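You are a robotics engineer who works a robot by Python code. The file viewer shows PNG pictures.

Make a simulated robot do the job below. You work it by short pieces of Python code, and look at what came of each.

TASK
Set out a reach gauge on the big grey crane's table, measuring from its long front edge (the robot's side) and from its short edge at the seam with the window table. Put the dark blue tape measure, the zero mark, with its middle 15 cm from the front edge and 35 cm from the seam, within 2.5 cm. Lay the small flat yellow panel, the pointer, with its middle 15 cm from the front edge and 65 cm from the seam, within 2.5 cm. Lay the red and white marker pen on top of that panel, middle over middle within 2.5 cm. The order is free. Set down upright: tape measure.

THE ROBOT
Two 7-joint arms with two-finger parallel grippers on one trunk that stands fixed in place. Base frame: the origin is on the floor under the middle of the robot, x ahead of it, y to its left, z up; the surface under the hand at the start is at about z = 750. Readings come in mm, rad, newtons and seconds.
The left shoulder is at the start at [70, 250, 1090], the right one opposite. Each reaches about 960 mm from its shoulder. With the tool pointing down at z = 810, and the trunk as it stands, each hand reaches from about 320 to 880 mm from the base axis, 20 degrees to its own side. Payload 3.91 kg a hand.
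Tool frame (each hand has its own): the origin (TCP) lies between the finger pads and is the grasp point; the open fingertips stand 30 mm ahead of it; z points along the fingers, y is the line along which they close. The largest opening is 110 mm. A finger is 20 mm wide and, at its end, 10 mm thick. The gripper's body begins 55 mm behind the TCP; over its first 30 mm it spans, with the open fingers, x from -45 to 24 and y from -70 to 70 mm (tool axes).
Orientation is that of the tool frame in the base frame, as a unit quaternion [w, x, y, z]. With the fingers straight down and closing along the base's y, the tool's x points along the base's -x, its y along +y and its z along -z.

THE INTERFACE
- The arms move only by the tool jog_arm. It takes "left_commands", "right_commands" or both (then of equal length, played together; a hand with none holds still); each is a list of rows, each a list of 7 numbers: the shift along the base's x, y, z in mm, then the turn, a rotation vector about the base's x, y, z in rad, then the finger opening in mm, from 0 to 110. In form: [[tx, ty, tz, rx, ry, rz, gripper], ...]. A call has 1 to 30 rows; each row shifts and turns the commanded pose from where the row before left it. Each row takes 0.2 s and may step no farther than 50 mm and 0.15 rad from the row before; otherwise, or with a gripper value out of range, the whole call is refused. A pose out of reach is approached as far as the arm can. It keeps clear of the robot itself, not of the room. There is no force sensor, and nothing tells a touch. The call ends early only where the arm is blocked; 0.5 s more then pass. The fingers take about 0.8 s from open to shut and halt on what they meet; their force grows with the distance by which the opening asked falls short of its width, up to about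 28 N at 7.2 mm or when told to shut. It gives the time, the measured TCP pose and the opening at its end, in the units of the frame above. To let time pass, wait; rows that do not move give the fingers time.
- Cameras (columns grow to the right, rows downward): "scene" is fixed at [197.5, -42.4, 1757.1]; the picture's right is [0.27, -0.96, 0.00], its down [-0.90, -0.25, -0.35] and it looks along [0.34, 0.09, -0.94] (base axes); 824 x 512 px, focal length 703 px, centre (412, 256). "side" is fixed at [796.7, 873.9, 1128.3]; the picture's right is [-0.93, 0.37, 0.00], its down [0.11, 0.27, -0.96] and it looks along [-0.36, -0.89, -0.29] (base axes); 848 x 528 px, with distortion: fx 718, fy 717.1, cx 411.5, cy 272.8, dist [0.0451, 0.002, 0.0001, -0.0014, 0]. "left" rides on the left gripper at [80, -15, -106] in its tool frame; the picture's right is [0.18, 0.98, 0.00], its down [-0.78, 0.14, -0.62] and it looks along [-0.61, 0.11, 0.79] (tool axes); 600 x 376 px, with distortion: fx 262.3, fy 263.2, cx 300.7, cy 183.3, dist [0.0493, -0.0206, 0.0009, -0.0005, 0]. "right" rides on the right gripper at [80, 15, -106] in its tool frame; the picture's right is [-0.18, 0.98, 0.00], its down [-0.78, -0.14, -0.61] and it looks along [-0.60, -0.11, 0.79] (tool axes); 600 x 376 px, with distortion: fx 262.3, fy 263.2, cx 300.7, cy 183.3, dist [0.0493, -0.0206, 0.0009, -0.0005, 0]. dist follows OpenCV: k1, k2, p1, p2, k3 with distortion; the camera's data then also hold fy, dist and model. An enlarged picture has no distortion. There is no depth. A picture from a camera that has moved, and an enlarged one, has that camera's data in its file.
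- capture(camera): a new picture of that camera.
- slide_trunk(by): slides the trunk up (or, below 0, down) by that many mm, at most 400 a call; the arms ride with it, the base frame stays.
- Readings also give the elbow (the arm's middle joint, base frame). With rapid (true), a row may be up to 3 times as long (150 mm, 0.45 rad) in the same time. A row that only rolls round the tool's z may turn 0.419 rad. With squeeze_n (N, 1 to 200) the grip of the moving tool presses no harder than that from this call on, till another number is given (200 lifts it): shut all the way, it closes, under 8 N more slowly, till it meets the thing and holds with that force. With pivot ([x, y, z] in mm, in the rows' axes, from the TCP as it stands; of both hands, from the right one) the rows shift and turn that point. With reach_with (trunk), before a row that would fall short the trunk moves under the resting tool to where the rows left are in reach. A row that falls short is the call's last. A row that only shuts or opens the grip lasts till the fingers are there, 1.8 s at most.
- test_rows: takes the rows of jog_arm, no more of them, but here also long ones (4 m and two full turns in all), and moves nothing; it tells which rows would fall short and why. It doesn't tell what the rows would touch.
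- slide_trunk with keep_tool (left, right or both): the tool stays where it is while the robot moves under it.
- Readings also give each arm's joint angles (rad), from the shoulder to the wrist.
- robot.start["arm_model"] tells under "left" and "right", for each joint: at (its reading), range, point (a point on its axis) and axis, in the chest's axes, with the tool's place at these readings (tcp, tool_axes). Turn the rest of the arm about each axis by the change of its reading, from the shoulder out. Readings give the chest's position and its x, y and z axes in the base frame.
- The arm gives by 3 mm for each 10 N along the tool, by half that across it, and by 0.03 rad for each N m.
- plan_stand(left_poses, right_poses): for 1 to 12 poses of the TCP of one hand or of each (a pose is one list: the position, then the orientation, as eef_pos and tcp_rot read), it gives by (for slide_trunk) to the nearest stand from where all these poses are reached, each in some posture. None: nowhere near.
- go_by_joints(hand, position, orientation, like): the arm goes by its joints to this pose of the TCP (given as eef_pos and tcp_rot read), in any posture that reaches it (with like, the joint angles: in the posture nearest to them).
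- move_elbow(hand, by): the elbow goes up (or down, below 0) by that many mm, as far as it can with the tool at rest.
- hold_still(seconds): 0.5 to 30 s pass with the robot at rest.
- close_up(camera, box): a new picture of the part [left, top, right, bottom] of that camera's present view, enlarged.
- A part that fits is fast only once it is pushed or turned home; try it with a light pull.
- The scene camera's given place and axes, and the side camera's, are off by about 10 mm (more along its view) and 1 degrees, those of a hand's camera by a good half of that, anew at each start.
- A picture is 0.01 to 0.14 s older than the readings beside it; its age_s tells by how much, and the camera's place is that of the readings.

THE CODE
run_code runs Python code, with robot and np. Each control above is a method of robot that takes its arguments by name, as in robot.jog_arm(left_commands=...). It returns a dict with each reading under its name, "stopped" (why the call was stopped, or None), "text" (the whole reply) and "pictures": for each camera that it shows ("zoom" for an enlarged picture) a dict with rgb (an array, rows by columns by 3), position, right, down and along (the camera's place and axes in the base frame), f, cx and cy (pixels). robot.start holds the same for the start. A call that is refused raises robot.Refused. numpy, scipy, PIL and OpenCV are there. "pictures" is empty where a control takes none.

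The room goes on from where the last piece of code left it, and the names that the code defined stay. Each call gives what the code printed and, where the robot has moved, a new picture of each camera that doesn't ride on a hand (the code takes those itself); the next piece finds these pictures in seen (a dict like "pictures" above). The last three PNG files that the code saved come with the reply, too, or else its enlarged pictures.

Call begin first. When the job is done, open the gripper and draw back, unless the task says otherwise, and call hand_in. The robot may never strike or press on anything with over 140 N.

Request:
begin()

```text
The code runs in /workdir/runs/start0.
clock: 0.0
left_eef_pos: [588.0, 368.5, 1052.2]
left_tcp_rot: [-0.001, 0.001, 1.0, -0.002]
left_width: 110.1
left_joint angles: [1.52, 0.958, -1.087, 1.663, 1.581, -2.012, 0.702]
left_elbow: [313.9, 565.9, 1090.1]
right_eef_pos: [702.7, -137.2, 952.6]
right_tcp_rot: [0.0, 0.0, 1.0, 0.0]
right_width: 110.1
right_joint angles: [1.29, 0.316, -0.901, 1.285, 1.105, -2.016, 0.768]
right_elbow: [442.5, -359.1, 995.5]
trunk travel left (down, up): [-525.0, 415.0]
chest position: [5.6, 1.1, 1089.8]
chest axes: [[1.0, -0.0002, -0.0044], [0.0002, 1.0, -0.001], [0.0044, 0.001, 1.0]]
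at 0 s; pictures: scene, side
```

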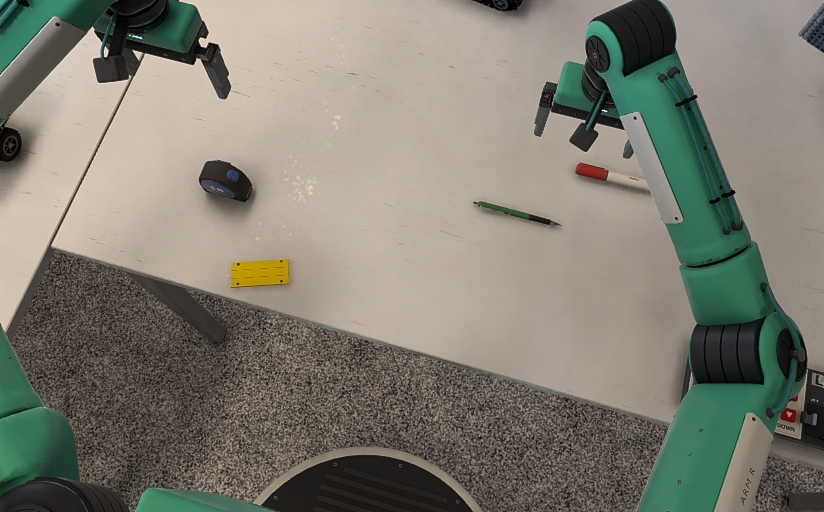

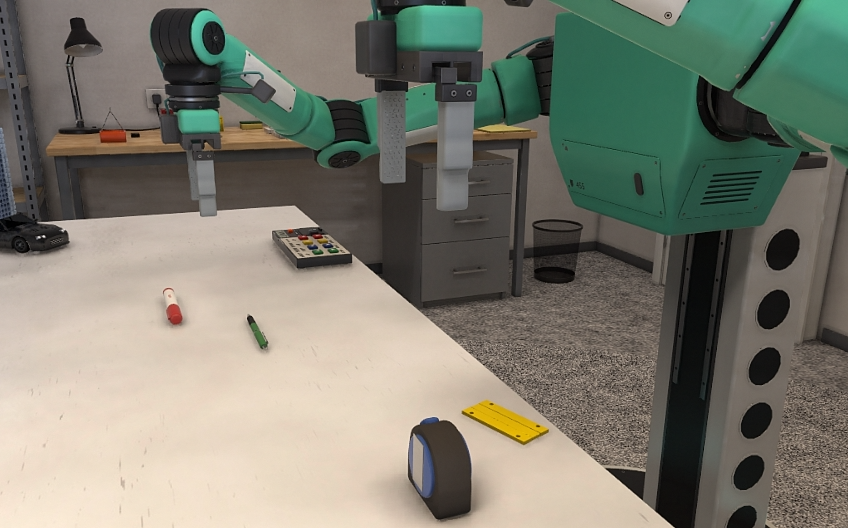

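```python
import numpy as np, cv2
from PIL import Image
print(robot.start.keys())
print({k:v for k,v in robot.start['pictures']['scene'].items() if k!='rgb'})
print({k:v for k,v in robot.start['pictures']['side'].items() if k!='rgb'})
print(robot.start['arm_model'])
def save(p,name,scale=1):
    im=Image.fromarray(np.asarray(p['rgb']).astype(np.uint8))
    if scale!=1: im=im.resize((int(im.width*scale),int(im.height*scale)),Image.LANCZOS)
    im.save(name)
L0=robot.capture(camera='left')['pictures']['left']
R0=robot.capture(camera='right')['pictures']['right']
print({k:v for k,v in L0.items() if k!='rgb'})
save(L0,'l.png',2);save(R0,'r.png',2)
z=robot.close_up(camera='scene',box=[160,130,360,310])['pictures']['zoom']
print({k:v for k,v in z.items() if k!='rgb'})
save(z,'z.png')
```

```text
dict_keys(['stopped', 'text', 'clock', 'left_eef_pos', 'left_tcp_rot', 'left_width', 'left_joint angles', 'left_elbow', 'right_eef_pos', 'right_tcp_rot', 'right_width', 'right_joint angles', 'right_elbow', 'trunk travel left (down, up)', 'chest position', 'chest axes', 'pictures', 'arm_model'])
{'position': array([ 197.5,  -42.4, 1757.1]), 'right': array([ 0.2661, -0.9639,  0.    ]), 'down': array([-0.9032, -0.2493, -0.3494]), 'along': array([ 0.3368,  0.093 , -0.937 ]), 'f': 703.4, 'cx': 412.0, 'cy': 256.0, 'age_s': 0.07}
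{'position': array([ 796.7,  873.9, 1128.3]), 'right': array([-0.9281,  0.3724,  0.    ]), 'down': array([ 0.1086,  0.2707, -0.9565]), 'along': array([-0.3562, -0.8877, -0.2917]), 'f': 718.0, 'cx': 411.5, 'cy': 272.8, 'fy': 717.1, 'dist': array([ 0.0451,  0.002 ,  0.0001, -0.0014,  0.    ]), 'model': 'radial', 'age_s': 0.106}
{'left': {'at': [1.52053, 0.95801, -1.08717, 1.66417, 1.58074, -2.01167, 0.70162], 'range': [[-1.15192, 2.96706], [-0.40143, 2.56563], [-2.56563, 2.56563], [0.03491, 2.51327], [-2.86234, 2.86234], [-2.00713, 2.00713], [-3.00197, 3.00197]], 'point': [[65.2, 173.3, 0.8], [65.2, 248.9, 0.9], [134.1, 347.1, -2.2], [309.8, 566.0, -0.7], [404.1, 512.2, 50.6], [577.2, 365.4, 159.2], [577.7, 365.5, 104.2]], 'axis': [[0.0, -1.0, -0.001], [0.0458, -0.001, 0.999], [-0.5745, -0.8181, 0.0255], [0.3395, -0.2665, -0.9021], [-0.688, 0.5836, -0.4313], [-0.6447, -0.7644, -0.0057], [-0.0076, -0.001, 1.0]], 'slides': [False, False, False, False, False, False, False], 'tcp': [578.7, 365.6, -30.8], 'tool_axes': [[-1.0, -0.0009, -0.0076], [-0.0009, 1.0, 0.001], [0.0076, 0.001, -1.0]]}, 'right': {'at': [1.28927, 0.31608, -0.90111, 1.28421, 1.10444, -2.01551, 0.7676], 'range': [[-1.15192, 2.96706], [-0.40143, 2.56563], [-2.56563, 2.56563], [0.03491, 2.51327], [-2.86234, 2.86234], [-2.00713, 2.00713], [-3.00197, 3.00197]], 'point': [[65.2, -175.5, 0.5], [65.2, -251.1, 0.4], [174.9, -288.3, -30.9], [438.9, -360.4, -93.1], [530.7, -296.4, -49.5], [693.2, -138.8, 60.2], [693.7, -138.7, 5.2]], 'axis': [[0.0, -1.0, -0.001], [-0.2736, 0.0009, -0.9619], [0.9142, -0.3106, -0.2603], [0.0289, -0.5908, 0.8063], [0.6461, 0.6265, 0.4359], [0.6942, -0.7197, 0.0054], [0.0083, 0.0005, -1.0]], 'slides': [False, False, False, False, False, False, False], 'tcp': [694.8, -138.7, -129.8], 'tool_axes':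 [[-1.0, 0.0002, -0.0083], [0.0002, 1.0, 0.0005], [0.0083, 0.0005, -1.0]]}}
{'position': array([ 508.2,  354.1, 1158. ]), 'right': array([-1.780e-01,  9.841e-01, -9.000e-04]), 'down': array([0.7757, 0.1409, 0.6152]), 'along': array([ 0.6055,  0.1088, -0.7884]), 'f': 262.3, 'cx': 300.7, 'cy': 183.3, 'fy': 263.2, 'dist': array([ 0.0493, -0.0206,  0.0009, -0.0005,  0.    ]), 'model': 'radial', 'age_s': 0.023}
{'position': array([ 197.5,  -42.4, 1757.1]), 'right': array([ 0.2661, -0.9639,  0.    ]), 'down': array([-0.9032, -0.2493, -0.3494]), 'along': array([ 0.3368,  0.093 , -0.937 ]), 'f': 2000.7, 'cx': 844.4, 'cy': 358.4, 'age_s': 0.07}
at 0 s; pictures: l.png, r.png, z.png
```

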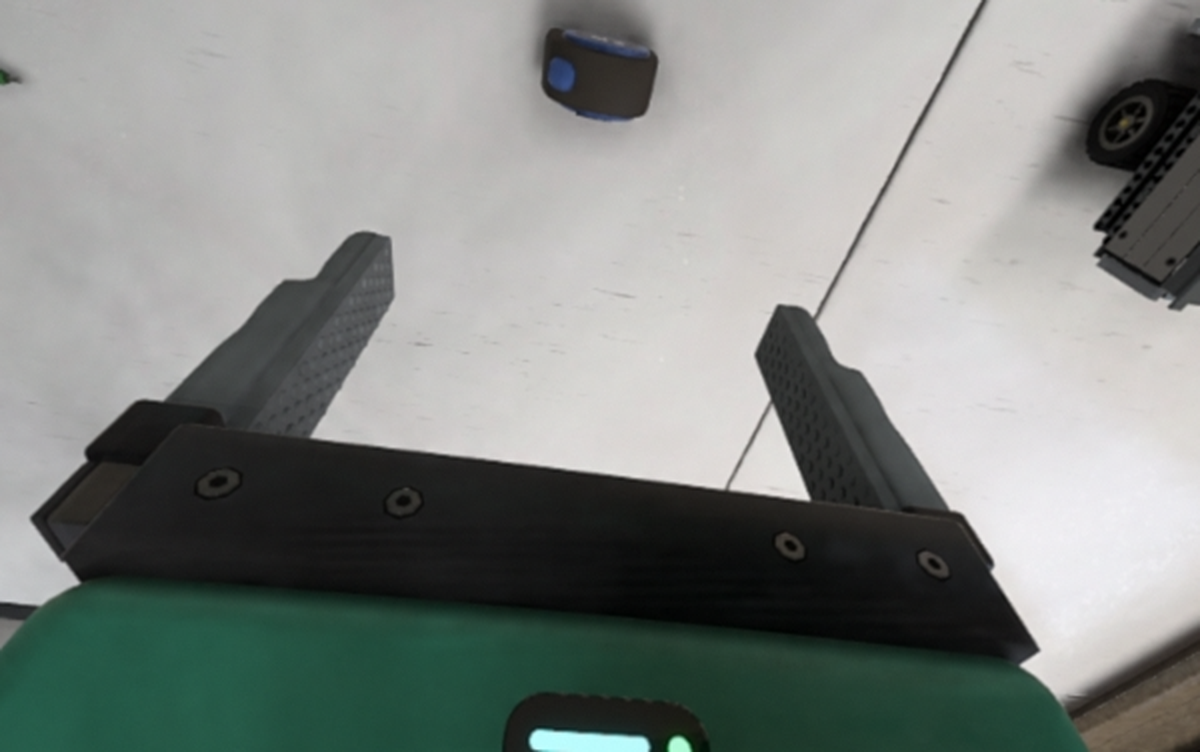

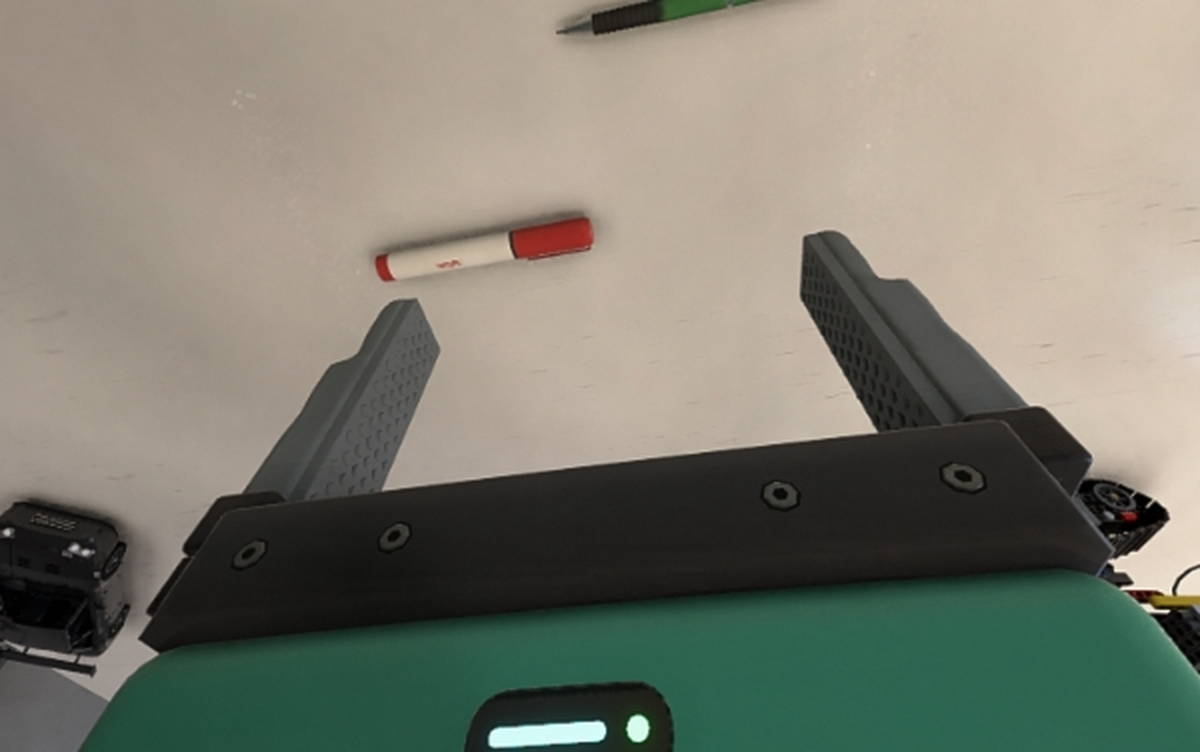

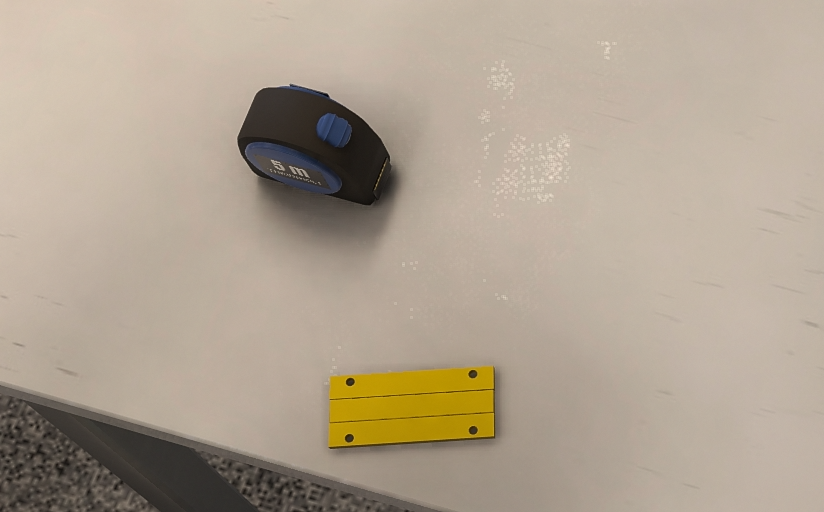

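```python
from scipy.spatial.transform import Rotation as Rot
def ray(p,u,v):
    f=p['f'];fy=p.get('fy',f)
    if 'dist' in p and p['dist'] is not None:
        K=np.array([[f,0,p['cx']],[0,fy,p['cy']],[0,0,1.]])
        xy=cv2.undistortPoints(np.array([[[u,v]]],float),K,np.array(p['dist'],float))[0,0]
    else: xy=np.array([(u-p['cx'])/f,(v-p['cy'])/fy])
    d=np.array(p['along'])+xy[0]*np.array(p['right'])+xy[1]*np.array(p['down'])
    return np.array(p['position'],float),d/np.linalg.norm(d)
def onz(p,u,v,z=750):
    o,d=ray(p,u,v); return o+d*(z-o[2])/d[2]
def proj(p,X):
    X=np.atleast_2d(X)-np.array(p['position'])
    c=np.stack([X@p['right'],X@p['down'],X@p['along']],1)
    f=p['f'];fy=p.get('fy',f)
    K=np.array([[f,0,p['cx']],[0,fy,p['cy']],[0,0,1.]])
    dist=np.array(p.get('dist',np.zeros(5)),float)
    return cv2.projectPoints(c.astype(float),np.zeros(3),np.zeros(3),K,dist)[0][:,0]
def tri(obs):
    A=np.zeros((3,3));b=np.zeros(3)
    for p,u,v in obs:
        o,d=ray(p,u,v);M=np.eye(3)-np.outer(d,d);A+=M;b+=M@o
    X=np.linalg.solve(A,b)
    res=[np.linalg.norm(np.cross(X-ray(p,u,v)[0],ray(p,u,v)[1])) for p,u,v in obs]
    return X,np.round(res,1)
np.set_printoptions(precision=1,suppress=True)
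S0=robot.start['pictures']['scene'];D0=robot.start['pictures']['side']
for n,(u,v) in dict(corner=(52,247),seamfar=(140,58),edgeR=(668,424),edgeM=(350,334),panel=(260,273),tape=(226,185),mk0=(577,169),pen0=(473,204),pen1=(560,225)).items():
    print(n,onz(S0,u,v))
print(onz(L0,984/2,0),onz(L0,820/2,315/2),onz(L0,728/2,488/2))
print(onz(R0,377/2,268/2,760),onz(R0,592/2,232/2,760))
print(onz(D0,505,421),onz(D0,650,505),onz(D0,352,255))
z1=robot.close_up(camera='scene',box=[0,170,160,330])['pictures']['zoom'];save(z1,'z1.png')
z2=robot.close_up(camera='side',box=[380,370,600,528])['pictures']['zoom'];save(z2,'z2.png')
z3=robot.close_up(camera='side',box=[0,100,400,380])['pictures']['zoom'];save(z3,'z3.png')
```

```text
corner [426.6 594.3 750. ]
seamfar [783.7 601.2 750. ]
edgeR [ 412.6 -355.6  750. ]
edgeM [417.5 112.7 750. ]
panel [471.8 272.1 750. ]
tape [596.9 374.2 750. ]
mk0 [ 773.2 -157.6  750. ]
pen0 [669.1 -11.6 750. ]
pen1 [ 670.2 -150.4  750. ]
[492. 595. 750.] [727.5 595.5 750. ] [974.8 591.9 750. ]
[ 752.9 -289.6  760. ] [ 752.8 -152.5  760. ]
[445.1 267.7 750. ] [400.4 445.4 750. ] [ 398.5 -432.3  750. ]
at 0 s; pictures: z1.png, z2.png, z3.png
```

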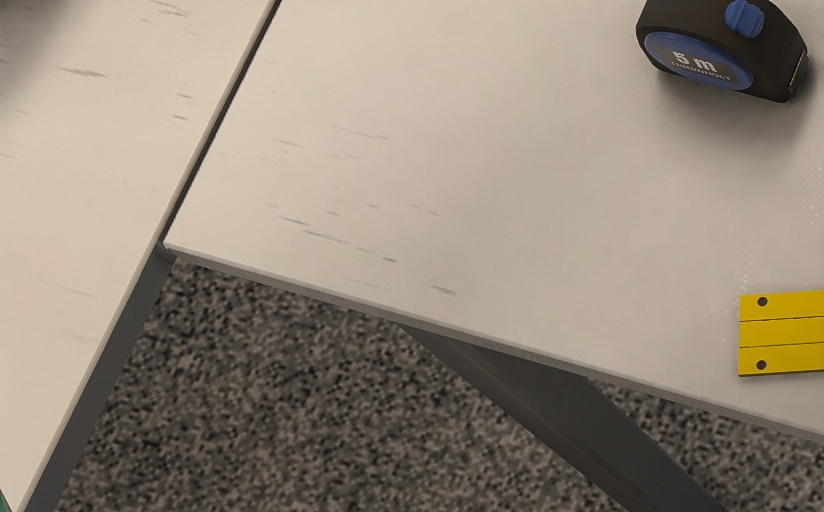

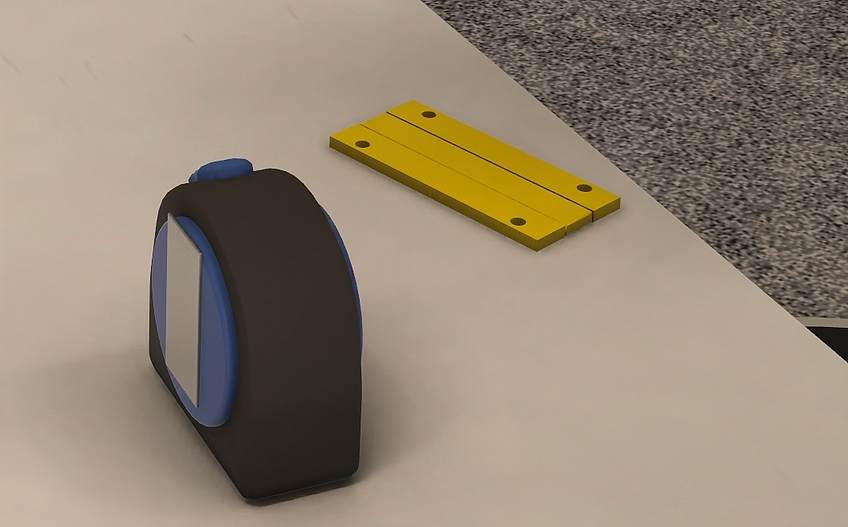

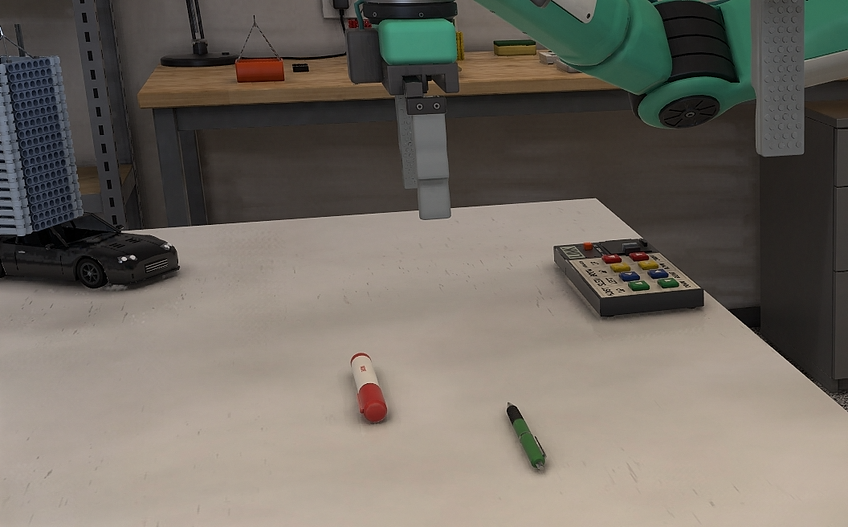

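```python
ST=dict(robot.start)
def upd(r):
    for k,v in r.items():
        if k not in('pictures',): ST[k]=v
    return r
def pose(h):
    q=ST[h+'_tcp_rot'];return np.array(ST[h+'_eef_pos'],float),Rot.from_quat([q[1],q[2],q[3],q[0]])
DOWN=Rot.from_quat([0,1,0,0])
def ori(yaw=0,pitch=0):
    # yaw about base z (deg); pitch>0: fingers lean away from the camera side
    return Rot.from_euler('z',yaw,degrees=True)*Rot.from_euler('y',-pitch,degrees=True)*DOWN
def quat(R):
    q=R.as_quat();return [q[3],q[0],q[1],q[2]]
GR={'left':110.,'right':110.}
def rows(h,pos,R,g=None,step=35,astep=0.12):
    p0,R0_=pose(h)
    d=np.zeros(3) if pos is None else np.array(pos,float)-p0
    rv=np.zeros(3) if R is None else (R*R0_.inv()).as_rotvec()
    n=int(max(1,np.ceil(np.linalg.norm(d)/step),np.ceil(np.linalg.norm(rv)/astep)))
    if g is None:g=GR[h]
    return [[*map(float,d/n),*map(float,rv/n),float(g)] for _ in range(n)]
def show(h):
    p,R=pose(h);M=R.as_matrix()
    yaw=np.degrees(np.arctan2(-M[0,1],M[1,1]))
    print(h,'pos',p,'yaw %.1f'%yaw,'z-axis',np.round(M[:,2],3).tolist(),'w',ST[h+'_width'],'q',ST[h+'_joint angles'],'elb',ST[h+'_elbow'],'stop',ST['stopped'])
def move(h,pos=None,R=None,g=None,step=35,astep=0.12,quiet=False,**kw):
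    rs=rows(h,pos,R,g,step,astep)
    if g is not None:GR[h]=g
    for i in range(0,len(rs),30):
        r=upd(robot.jog_arm(**{h+'_commands':rs[i:i+30]},**kw))
        if r['stopped']: print('STOPPED',r['stopped']);break
    if not quiet: show(h)
    return r
def test(h,pos=None,R=None):
    print(robot.test_rows(**{h+'_commands':rows(h,pos,R)})['text'])
def cap(c):
    r=robot.capture(camera=c);p=r['pictures'][c]
    if c in('left','right'): p['tcp']=pose(c)
    return p
test('left',[560,368,1052],ori(0,50))
test('right',[640,-137,1000],ori(0,50))
```

```text
every row is in reach
every row is in reach
at 0 s; pictures: scene, side
```

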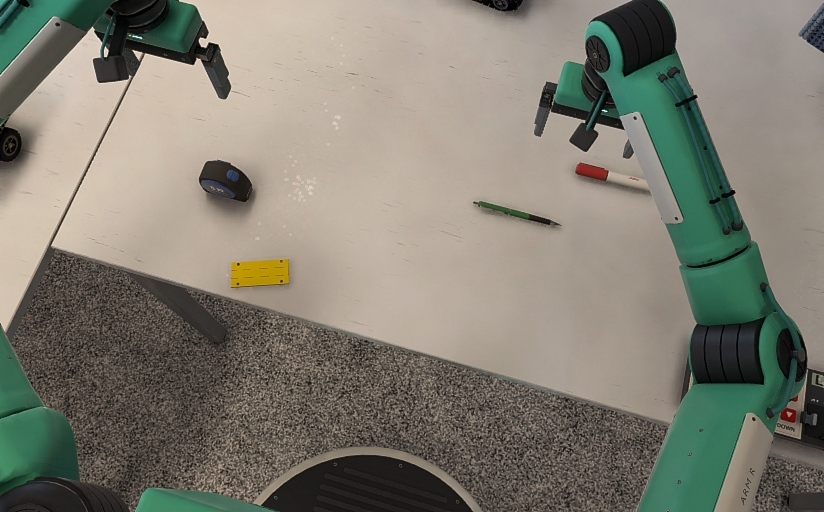

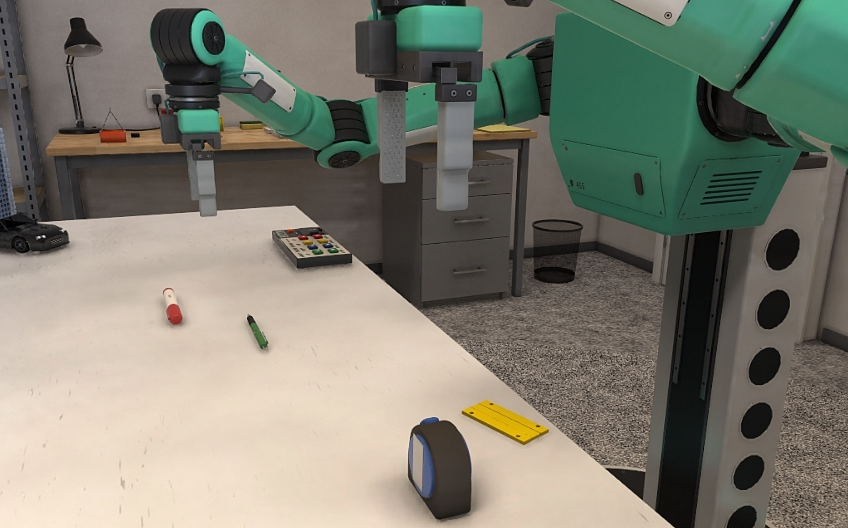

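```python
move('left',[620,368,1052],ori(0,50))
move('right',[690,-137,1000],ori(0,50))
L1=cap('left');R1=cap('right');save(L1,'l.png',2);save(R1,'r.png',2)
```

```text
left pos [ 618.5  367.3 1053.5] yaw 0.4 z-axis [0.764, 0.003, -0.645] w 110.1 q [1.344, 1.215, -1.052, 2.082, 1.0, -1.283, 0.86] elb [224.7, 621.8, 1068.0] stop None
right pos [ 689.  -137.9 1001.1] yaw 0.2 z-axis [0.764, -0.0, -0.645] w 110.1 q [1.246, 0.576, -1.058, 1.888, 0.602, -1.564, 1.042] elb [399.3, -452.3, 987.3] stop None
at 6 s; pictures: scene, side, l.png, r.png
```

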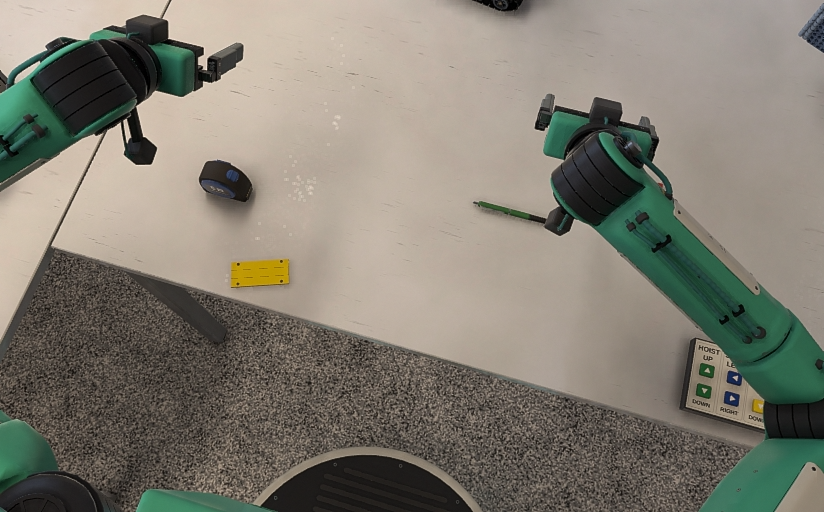

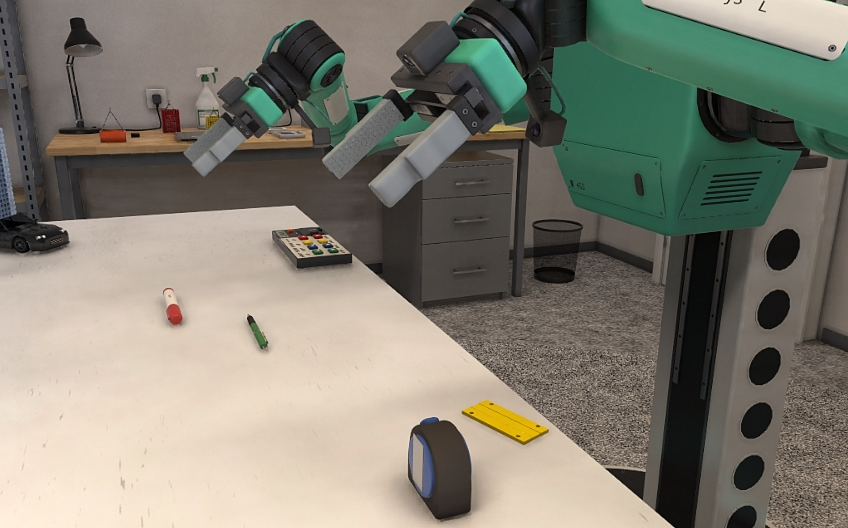

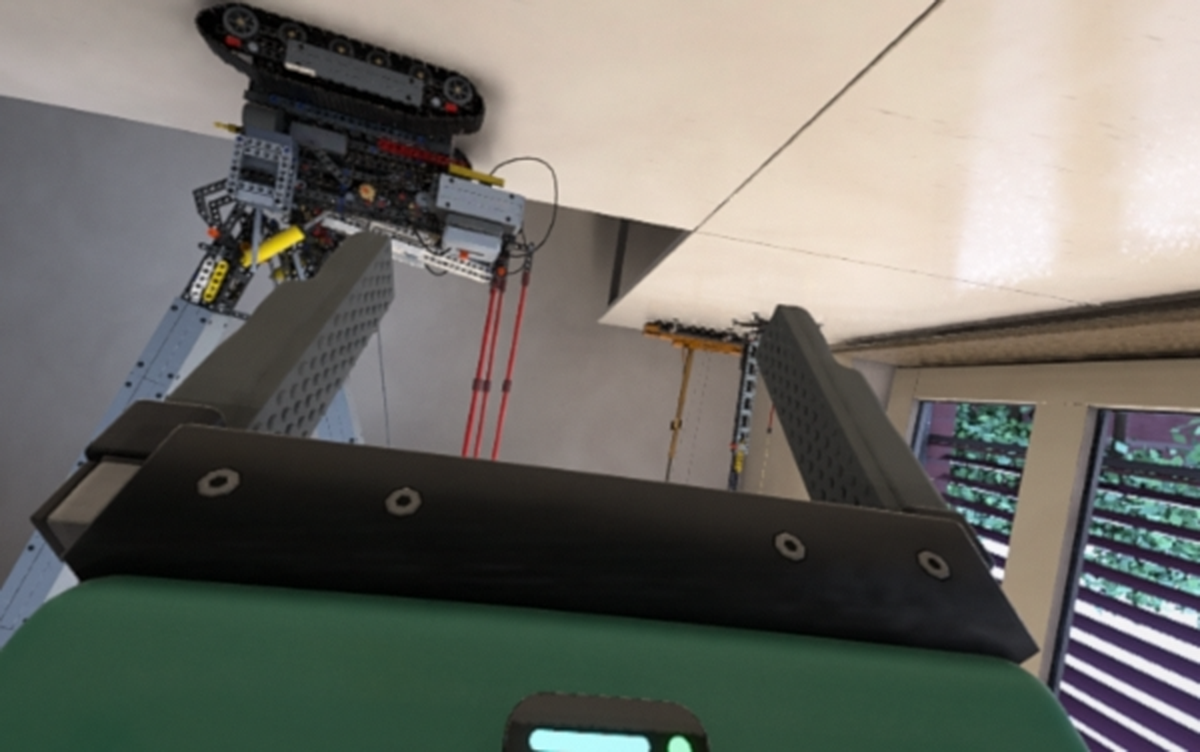

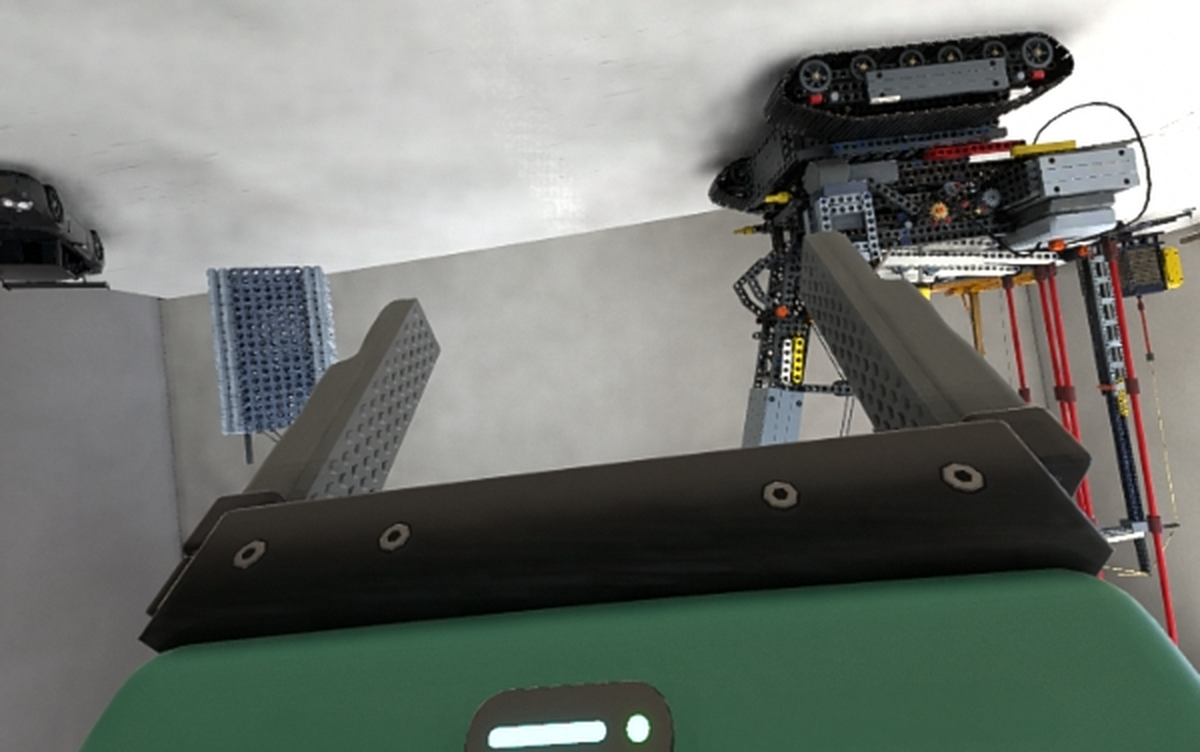

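```python
move('right',[600,-200,950],ori(0,0))
move('left',[520,400,960],ori(0,0))
test('left',[420,450,930],ori(0,0))
move('left',[420,450,930],ori(0,0))
test('right',[420,-130,930],ori(0,0))
move('right',[420,-130,930],ori(0,0))
L2=cap('left');R2=cap('right');save(L2,'l.png',2);save(R2,'r.png',2)
```

```text
right pos [ 600.9 -200.5  950.6] yaw -0.3 z-axis [0.006, -0.002, -1.0] w 110.1 q [1.407, 0.693, -1.21, 1.731, 1.475, -1.84, 1.005] elb [385.2, -491.1, 1044.5] stop None
left pos [520.8 399.1 959. ] yaw 0.0 z-axis [0.002, 0.002, -1.0] w 110.1 q [1.36, 1.203, -1.143, 1.925, 1.573, -1.81, 0.703] elb [227.8, 615.6, 1065.8] stop None
every row is in reach
left pos [419.9 449.1 930.9] yaw -0.1 z-axis [0.002, 0.004, -1.0] w 110.1 q [1.243, 1.529, -1.136, 2.159, 1.613, -1.665, 0.628] elb [105.6, 649.3, 1085.5] stop None
every row is in reach
right pos [ 418.6 -128.7  927.6] yaw 0.2 z-axis [-0.002, -0.002, -1.0] w 110.1 q [1.44, 0.702, -1.34, 2.26, 1.58, -1.745, 1.543] elb [386.3, -494.2, 1054.8] stop None
at 13 s; pictures: scene, side, l.png, r.png
```

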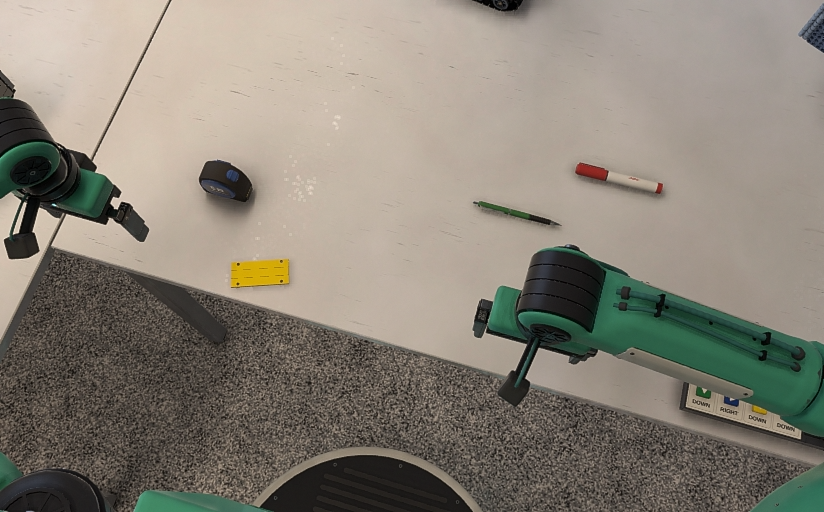

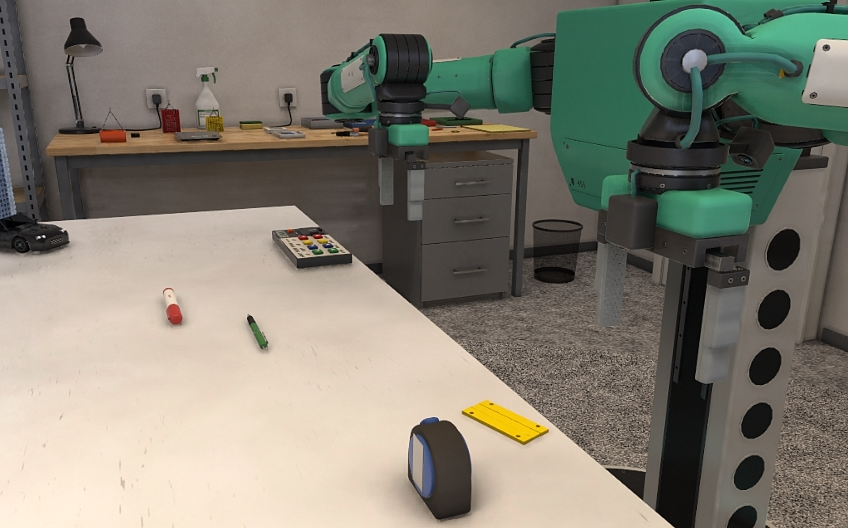

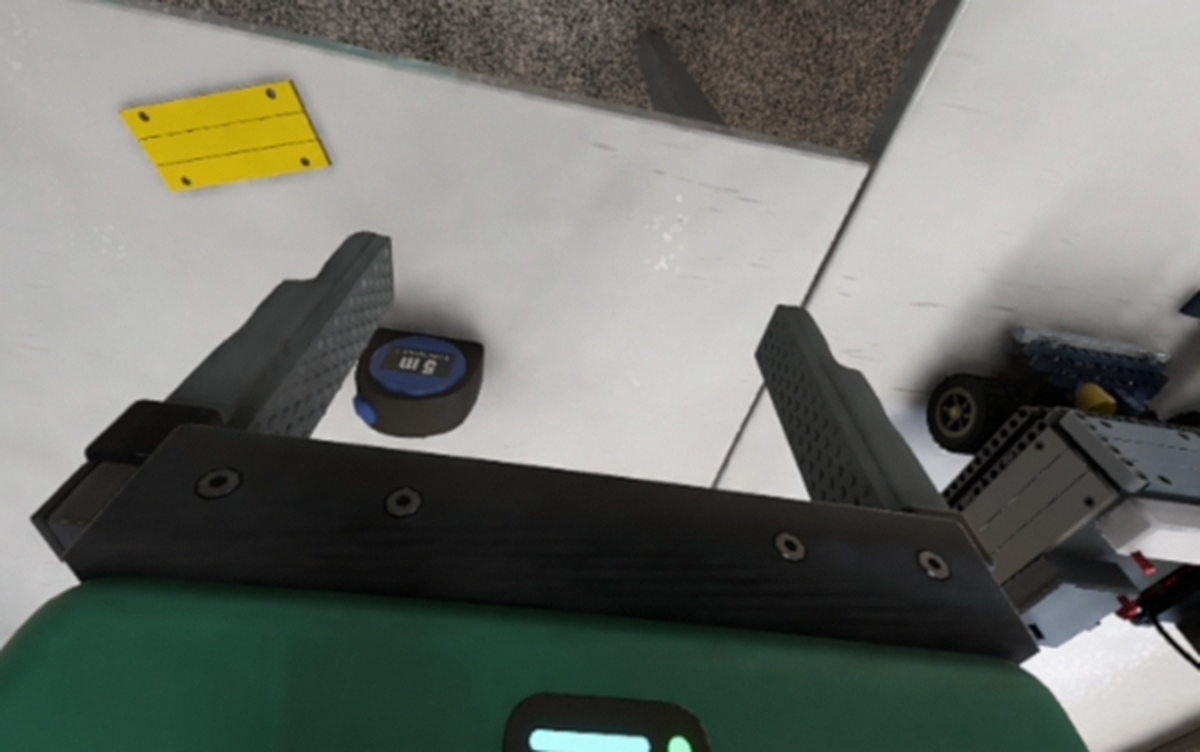

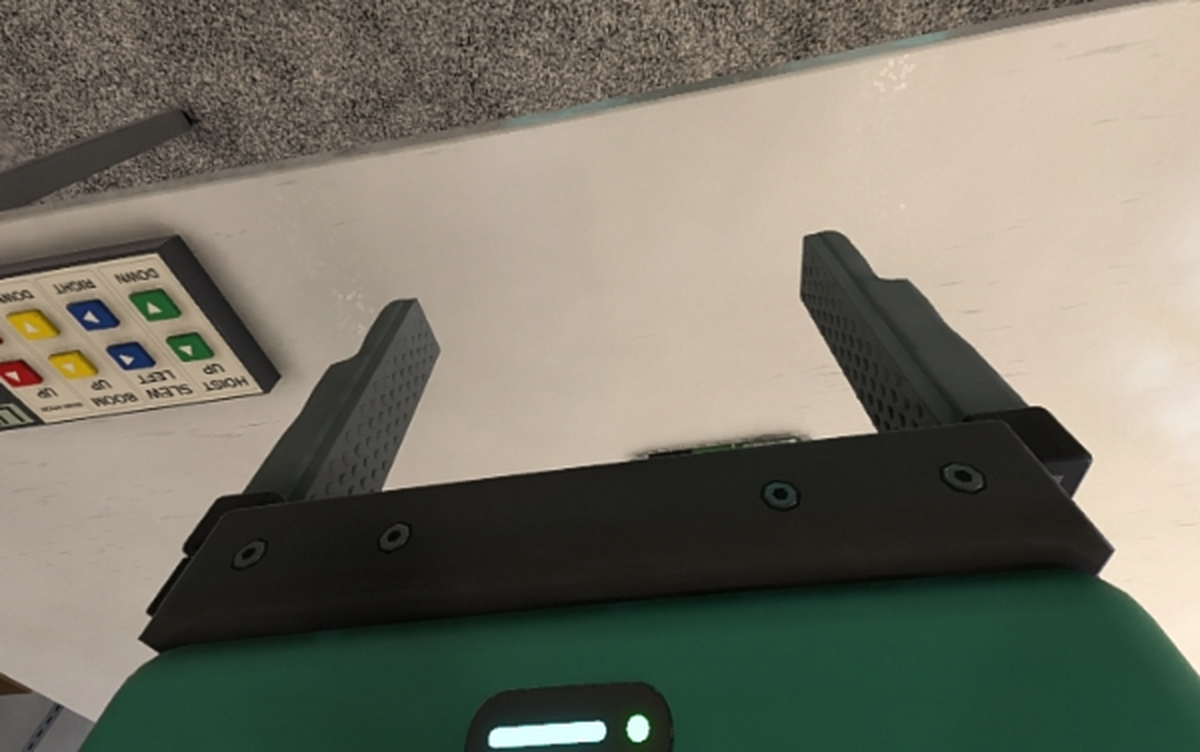

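```python
def zoom(c,box):
    p=robot.close_up(camera=c,box=[int(round(b)) for b in box])['pictures']['zoom']
    if c in('left','right'): p['tcp']=pose(c)
    p['cam']=c
    return p
from scipy import ndimage as ndi
def ymask(p):
    hsv=cv2.cvtColor(np.asarray(p['rgb']).astype(np.uint8),cv2.COLOR_RGB2HSV)
    m=(hsv[...,0]>18)&(hsv[...,0]<35)&(hsv[...,1]>150)&(hsv[...,2]>90)
    return m
def panel_zoom(c,X,half=65):
    p=cap(c)
    uv=proj(p,np.array(X)+np.array([[a,b,0] for a in(-half,half) for b in(-half,half)])*[0.7,1,1])
    H,W=p['rgb'].shape[:2]
    box=[max(0,uv[:,0].min()),max(0,uv[:,1].min()),min(W,uv[:,0].max()),min(H,uv[:,1].max())]
    return zoom(c,box)
def dots(p):
    m=ymask(p)
    mc=ndi.binary_closing(m,iterations=3)
    lab,n=ndi.label(mc);k=1+np.argmax(ndi.sum(mc,lab,range(1,n+1)))
    pts=np.argwhere(lab==k)[:,::-1].astype(np.int32)
    hull=cv2.convexHull(pts);hm=np.zeros(m.shape,np.uint8);cv2.fillConvexPoly(hm,hull,1)
    hm=ndi.binary_erosion(hm,iterations=2)
    r=np.asarray(p['rgb'])[...,0].astype(float)
    med=np.median(r[m&hm]);d=hm&(r<0.68*med)
    d=ndi.binary_opening(d,iterations=2)
    lab,n=ndi.label(d);out=[]
    for i in range(1,n+1):
        yy,xx=np.nonzero(lab==i)
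        ev=np.linalg.eigvalsh(np.cov(xx,yy))
        if ev[1]<14*ev[0]: out.append((len(xx),xx.mean(),yy.mean()))
    out=sorted(out)[::-1][:4]
    return [(o[1],o[2]) for o in out]
PZ=[]
pz=panel_zoom('left',[455,270,755]);PZ.append(pz);save(pz,'z1.png')
print(pz['rgb'].shape,{k:v for k,v in pz.items() if k!='rgb'})
for d in dots(pz):print(d,onz(pz,*d,755))
for d in dots(z):print(d,onz(z,*d,755))
for d in dots(z2):print(d,onz(z2,*d,755))
CL2=zoom('left',[370,35,490,125]);save(CL2,'z2.png')
ER2=zoom('right',[250,0,450,100]);save(ER2,'z3.png')
```

```text
(377, 600, 3) {'position': array([ 338.9,  435.8, 1035.9]), 'right': array([-0.2,  1. ,  0. ]), 'down': array([0.8, 0.1, 0.6]), 'along': array([ 0.6,  0.1, -0.8]), 'f': 861.9, 'cx': 913.4, 'cy': 546.7, 'age_s': 0.049, 'tcp': (array([419.7, 449.5, 931.2]), Rotation.from_matrix(array([[-1.,  0.,  0.],
                            [ 0.,  1.,  0.],
                            [-0.,  0., -1.]]))), 'cam': 'left'}
(np.float64(382.1658986175115), np.float64(109.12442396313364)) [420.9 292.  755. ]
(np.float64(182.07575757575756), np.float64(147.22222222222223)) [442.5 230.4 755. ]
(np.float64(435.0174418604651), np.float64(216.6627906976744)) [450.6 302.4 755. ]
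(np.float64(247.3625), np.float64(249.6375)) [472.2 240.8 755. ]
(np.float64(472.6607142857143), np.float64(429.6607142857143)) [466.8 235.4 755. ]
(np.float64(348.9818181818182), np.float64(437.58181818181816)) [445.3 296.8 755. ]
(np.float64(349.6666666666667), np.float64(381.5)) [475.  307.4 755. ]
(np.float64(472.5), np.float64(373.5)) [496.7 245.9 755. ]
(np.float64(517.7608695652174), np.float64(221.19565217391303)) [452.7 308.1 755. ]
(np.float64(584.075), np.float64(187.7625)) [423.1 297.8 755. ]
(np.float64(362.31081081081084), np.float64(143.7972972972973)) [474.6 246.2 755. ]
(np.float64(428.52941176470586), np.float64(114.17647058823529)) [445.  235.9 755. ]
at 13 s; pictures: z1.png, z2.png, z3.png
```

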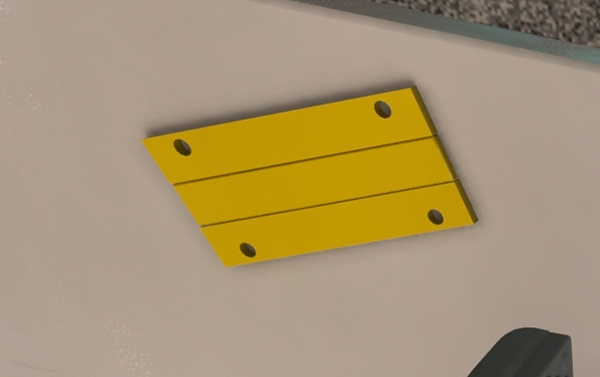

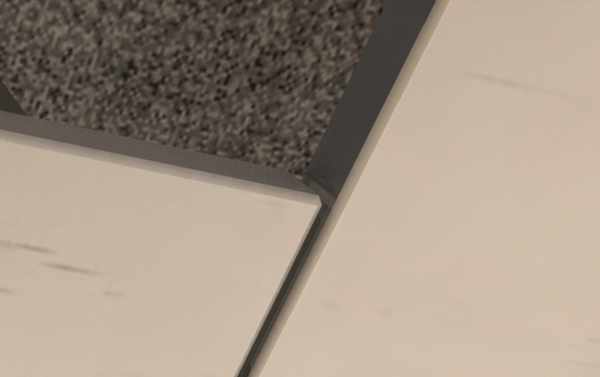

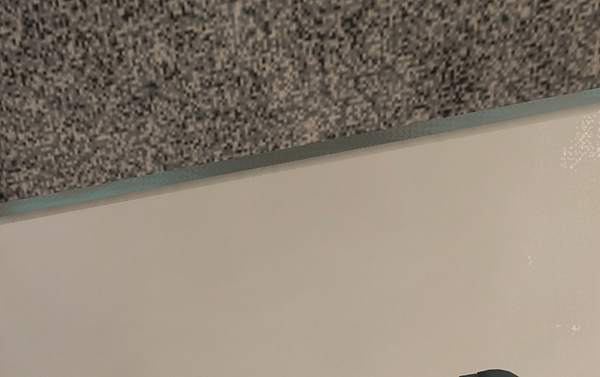

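```python
print(onz(CL2,321,200))
for u,v in[(0,218),(300,162),(599,103)]:print(onz(ER2,u,v))
move('right',[480,-250,950],ori(0,0))
PC=[447,266,754]
FULL=[]
for pos,yaw in [([450,300,920],0),([447,266,880],-35),([447,266,880],-71),([450,266,950],-110),([450,266,880],-20),([450,266,880],40),([450,280,900],80)]:
    test('left',pos,ori(yaw,0))
    r=move('left',pos,ori(yaw,0))
    if r['stopped']:break
    FULL.append(cap('left'))
    pz=panel_zoom('left',PC);PZ.append(pz)
    ds=dots(pz);print(len(ds),np.mean([onz(pz,*d,754) for d in ds],0))
W=np.vstack([np.hstack([cv2.resize(np.asarray(p['rgb']),(450,282)) for p in (PZ+PZ)[i:i+3]]) for i in(0,3,6)])
Image.fromarray(W).save('m.png')
```

```text
[402.5 592.  750. ]
[ 398.4 -177.2  750. ]
[399.  -76.9 750. ]
[398.6  15.4 750. ]
right pos [ 478.9 -250.9  952. ] yaw -0.2 z-axis [-0.004, 0.002, -1.0] w 110.1 q [1.438, 0.984, -1.264, 2.128, 1.616, -1.773, 1.14] elb [304.9, -574.5, 1064.9] stop None
every row is in reach
left pos [451.6 302.5 919.7] yaw -0.2 z-axis [0.004, -0.008, -1.0] w 110.1 q [1.309, 1.152, -1.201, 2.213, 1.56, -1.73, 1.04] elb [247.1, 608.8, 1048.8] stop None
4 [450.1 265.7 754. ]
every row is in reach
left pos [444.9 265.3 879.5] yaw -35.2 z-axis [0.002, 0.006, -1.0] w 110.1 q [1.246, 1.065, -1.251, 2.243, 1.463, -1.696, 0.532] elb [272.6, 591.0, 1028.8] stop None
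4 [446.7 266.2 754. ]
every row is in reach
left pos [448.  265.4 880.3] yaw -71.2 z-axis [-0.007, 0.0, -1.0] w 110.1 q [1.279, 1.068, -1.278, 2.229, 1.487, -1.684, -0.103] elb [272.3, 590.8, 1032.2] stop None
4 [443.7 266.8 754. ]
every row is in reach
left pos [448.8 267.1 951.5] yaw -109.8 z-axis [0.002, -0.006, -1.0] w 110.1 q [1.389, 1.056, -1.199, 2.22, 1.627, -1.787, -0.763] elb [280.7, 586.1, 1061.0] stop None
4 [443.9 270.3 754. ]
every row is in reach
left pos [450.8 266.3 879.2] yaw -20.0 z-axis [-0.005, -0.003, -1.0] w 110.1 q [1.269, 1.063, -1.267, 2.22, 1.478, -1.686, 0.782] elb [274.2, 590.6, 1030.2] stop None
4 [447.4 265.3 754. ]
every row is in reach
left pos [448.9 265.8 879.9] yaw 40.2 z-axis [0.0, 0.0, -1.0] w 110.1 q [1.241, 1.059, -1.236, 2.229, 1.466, -1.702, 1.841] elb [273.6, 588.9, 1023.6] stop None
4 [451.8 266.1 754. ]
every row is in reach
left pos [451.3 279.4 900.9] yaw 80.0 z-axis [-0.009, -0.002, -1.0] w 110.1 q [1.276, 1.091, -1.21, 2.217, 1.525, -1.73, 2.494] elb [265.1, 593.4, 1035.2] stop None
4 [454.1 269.7 754. ]
at 29 s; pictures: scene, side, m.png
```

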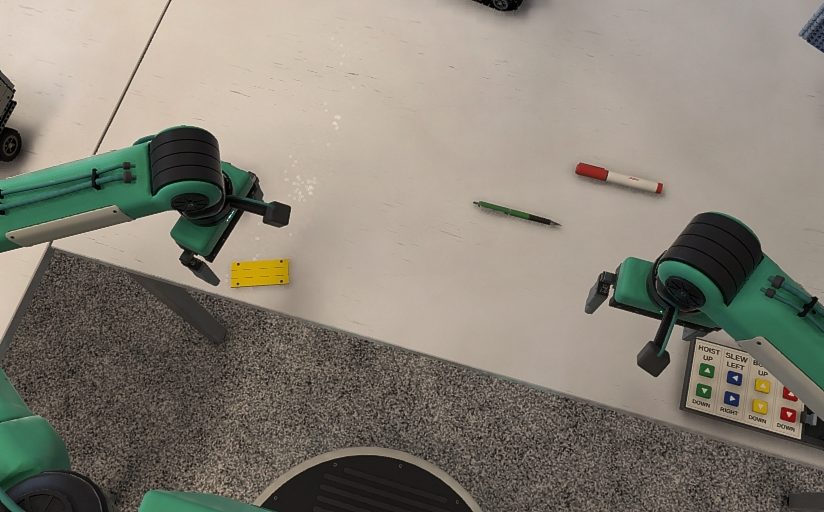

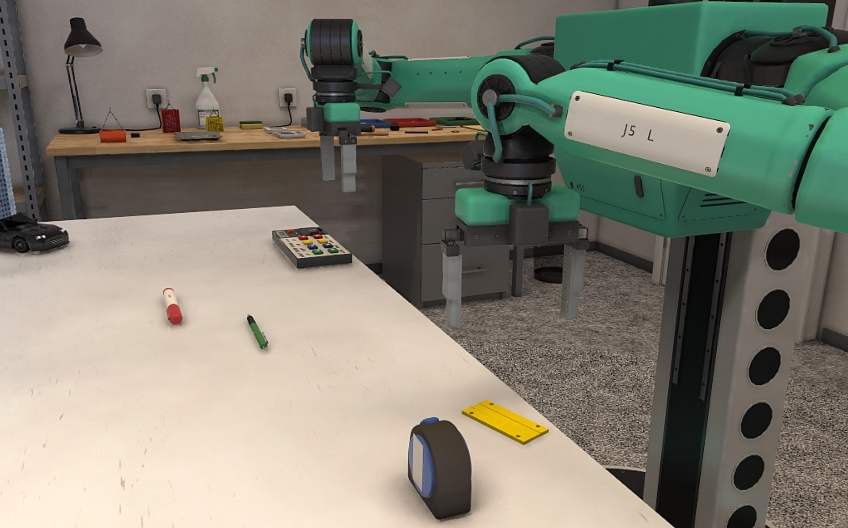

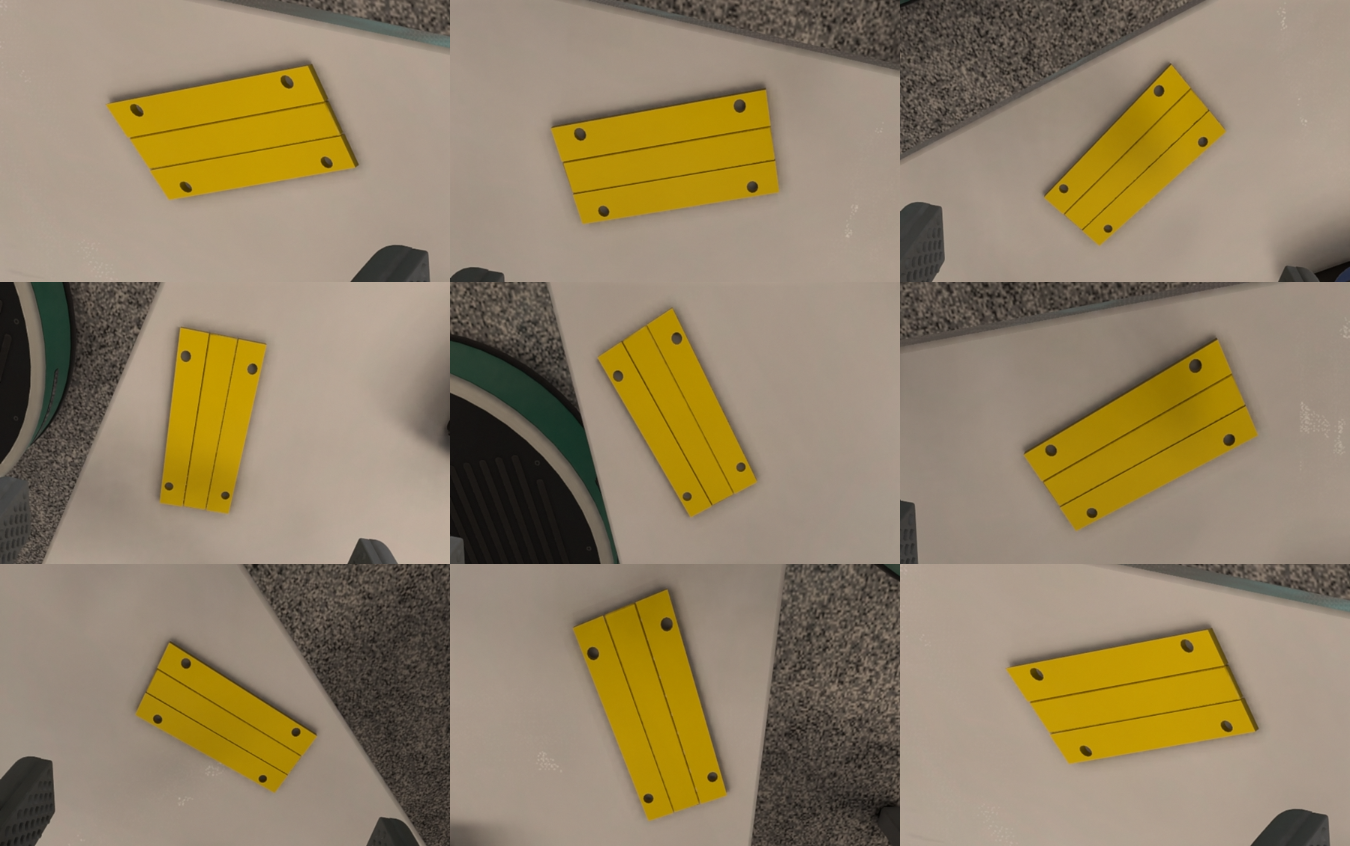

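```python
def look(h,X,yaw,pitch,roll=0,dist=130):
    R=Rot.from_euler('z',yaw,degrees=True)*Rot.from_euler('x',roll,degrees=True)*Rot.from_euler('y',-pitch,degrees=True)*DOWN
    pos=np.array(X)-dist*R.as_matrix()[:,2]
    return pos,R
for yaw,pitch,roll in [(0,0,0),(-71,30,0),(-71,-15,0),(-71,0,0)]:
    pos,R=look('left',[449,270,754],yaw,pitch,roll,150)
    t=robot.test_rows(left_commands=rows('left',pos,R))['text'];print(t)
    if 'every row' not in t: continue
    r=move('left',pos,R)
    if r['stopped']:break
    FULL.append(cap('left'))
    pz=panel_zoom('left',PC);PZ.append(pz)
    ds=dots(pz);print(len(ds),np.mean([onz(pz,*d,754) for d in ds],0))
from scipy.optimize import least_squares
def corr(p,c):
    q=dict(p);M=np.stack([p['right'],p['down'],p['along']],1).astype(float)
    U,_,Vt=np.linalg.svd(M);M=U@Vt
    q['position']=np.array(p['position'])+M@c[3:6]
    M2=M@Rot.from_rotvec(c[:3]).as_matrix()
    q['right'],q['down'],q['along']=M2.T
    return q
D0s=np.array([[423,294],[445,233],[453,304],[474,243.]])
OBS=[]
for p in PZ:
    for d in dots(p):
        X=onz(p,*d,754);i=np.argmin(np.linalg.norm(D0s-X[:2],axis=1));OBS.append((p,i,np.array(d)))
def res(x):
    out=[]
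    for p,i,d in OBS:
        q=corr(p,x[:6]);X=np.array([x[6+2*i],x[7+2*i],x[14]])
        o,dd=ray(q,*d);e=X-o;e=e-dd*(e@dd);out+=list(e/0.5)
    return np.r_[out,x[:3]/0.01,x[3:6]/5]
s=least_squares(res,np.r_[np.zeros(6),D0s.ravel(),754])
CL=s.x[:6];print(np.degrees(CL[:3]).round(2).tolist(),CL[3:],s.x[6:14].reshape(4,2),s.x[14],np.std(s.fun)*0.5)
print(np.sqrt(np.diag(np.linalg.inv(s.jac.T@s.jac))).round(3).tolist())
print('corner',onz(corr(CL2,CL),321,200,s.x[14]-4))
```

```text
every row is in reach
left pos [447.7 270.2 904.8] yaw -0.1 z-axis [0.002, -0.008, -1.0] w 110.1 q [1.283, 1.073, -1.208, 2.232, 1.525, -1.731, 1.127] elb [268.5, 591.3, 1031.3] stop None
4 [450.4 265.2 754. ]
every row is in reach
left pos [425.3 341.1 883.4] yaw -71.0 z-axis [0.166, -0.475, -0.864] w 110.1 q [1.044, 1.559, -1.168, 2.246, 1.791, -1.035, -0.648] elb [94.0, 649.5, 1085.6] stop None
4 [443.8 269.3 754. ]
every row is in reach
left pos [461.5 232.4 898.7] yaw -70.9 z-axis [-0.08, 0.247, -0.966] w 110.1 q [1.442, 0.84, -1.428, 2.133, 1.529, -1.918, 0.052] elb [349.7, 533.3, 1055.8] stop None
4 [445.4 268.4 754. ]
every row is in reach
left pos [449.  270.1 905.3] yaw -70.9 z-axis [0.001, 0.002, -1.0] w 110.1 q [1.426, 1.091, -1.391, 2.231, 1.545, -1.653, -0.105] elb [271.1, 593.2, 1067.9] stop None
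4 [444.8 267.8 754. ]
[0.66, 0.64, -0.61] [3.2 2.8 0.4] [[422.7 295.5]
 [445.5 233.5]
 [452.6 306.6]
 [475.4 244.6]] 752.2550314237977 0.41296417448151507
[0.004, 0.003, 0.002, 0.896, 0.992, 1.063, 0.179, 0.169, 0.188, 0.225, 0.167, 0.19, 0.221, 0.216, 0.49]
corner [399.1 597.9 748.3]
at 38 s; pictures: scene, side, 075_zoom.png, 080_zoom.png, 085_zoom.png
```

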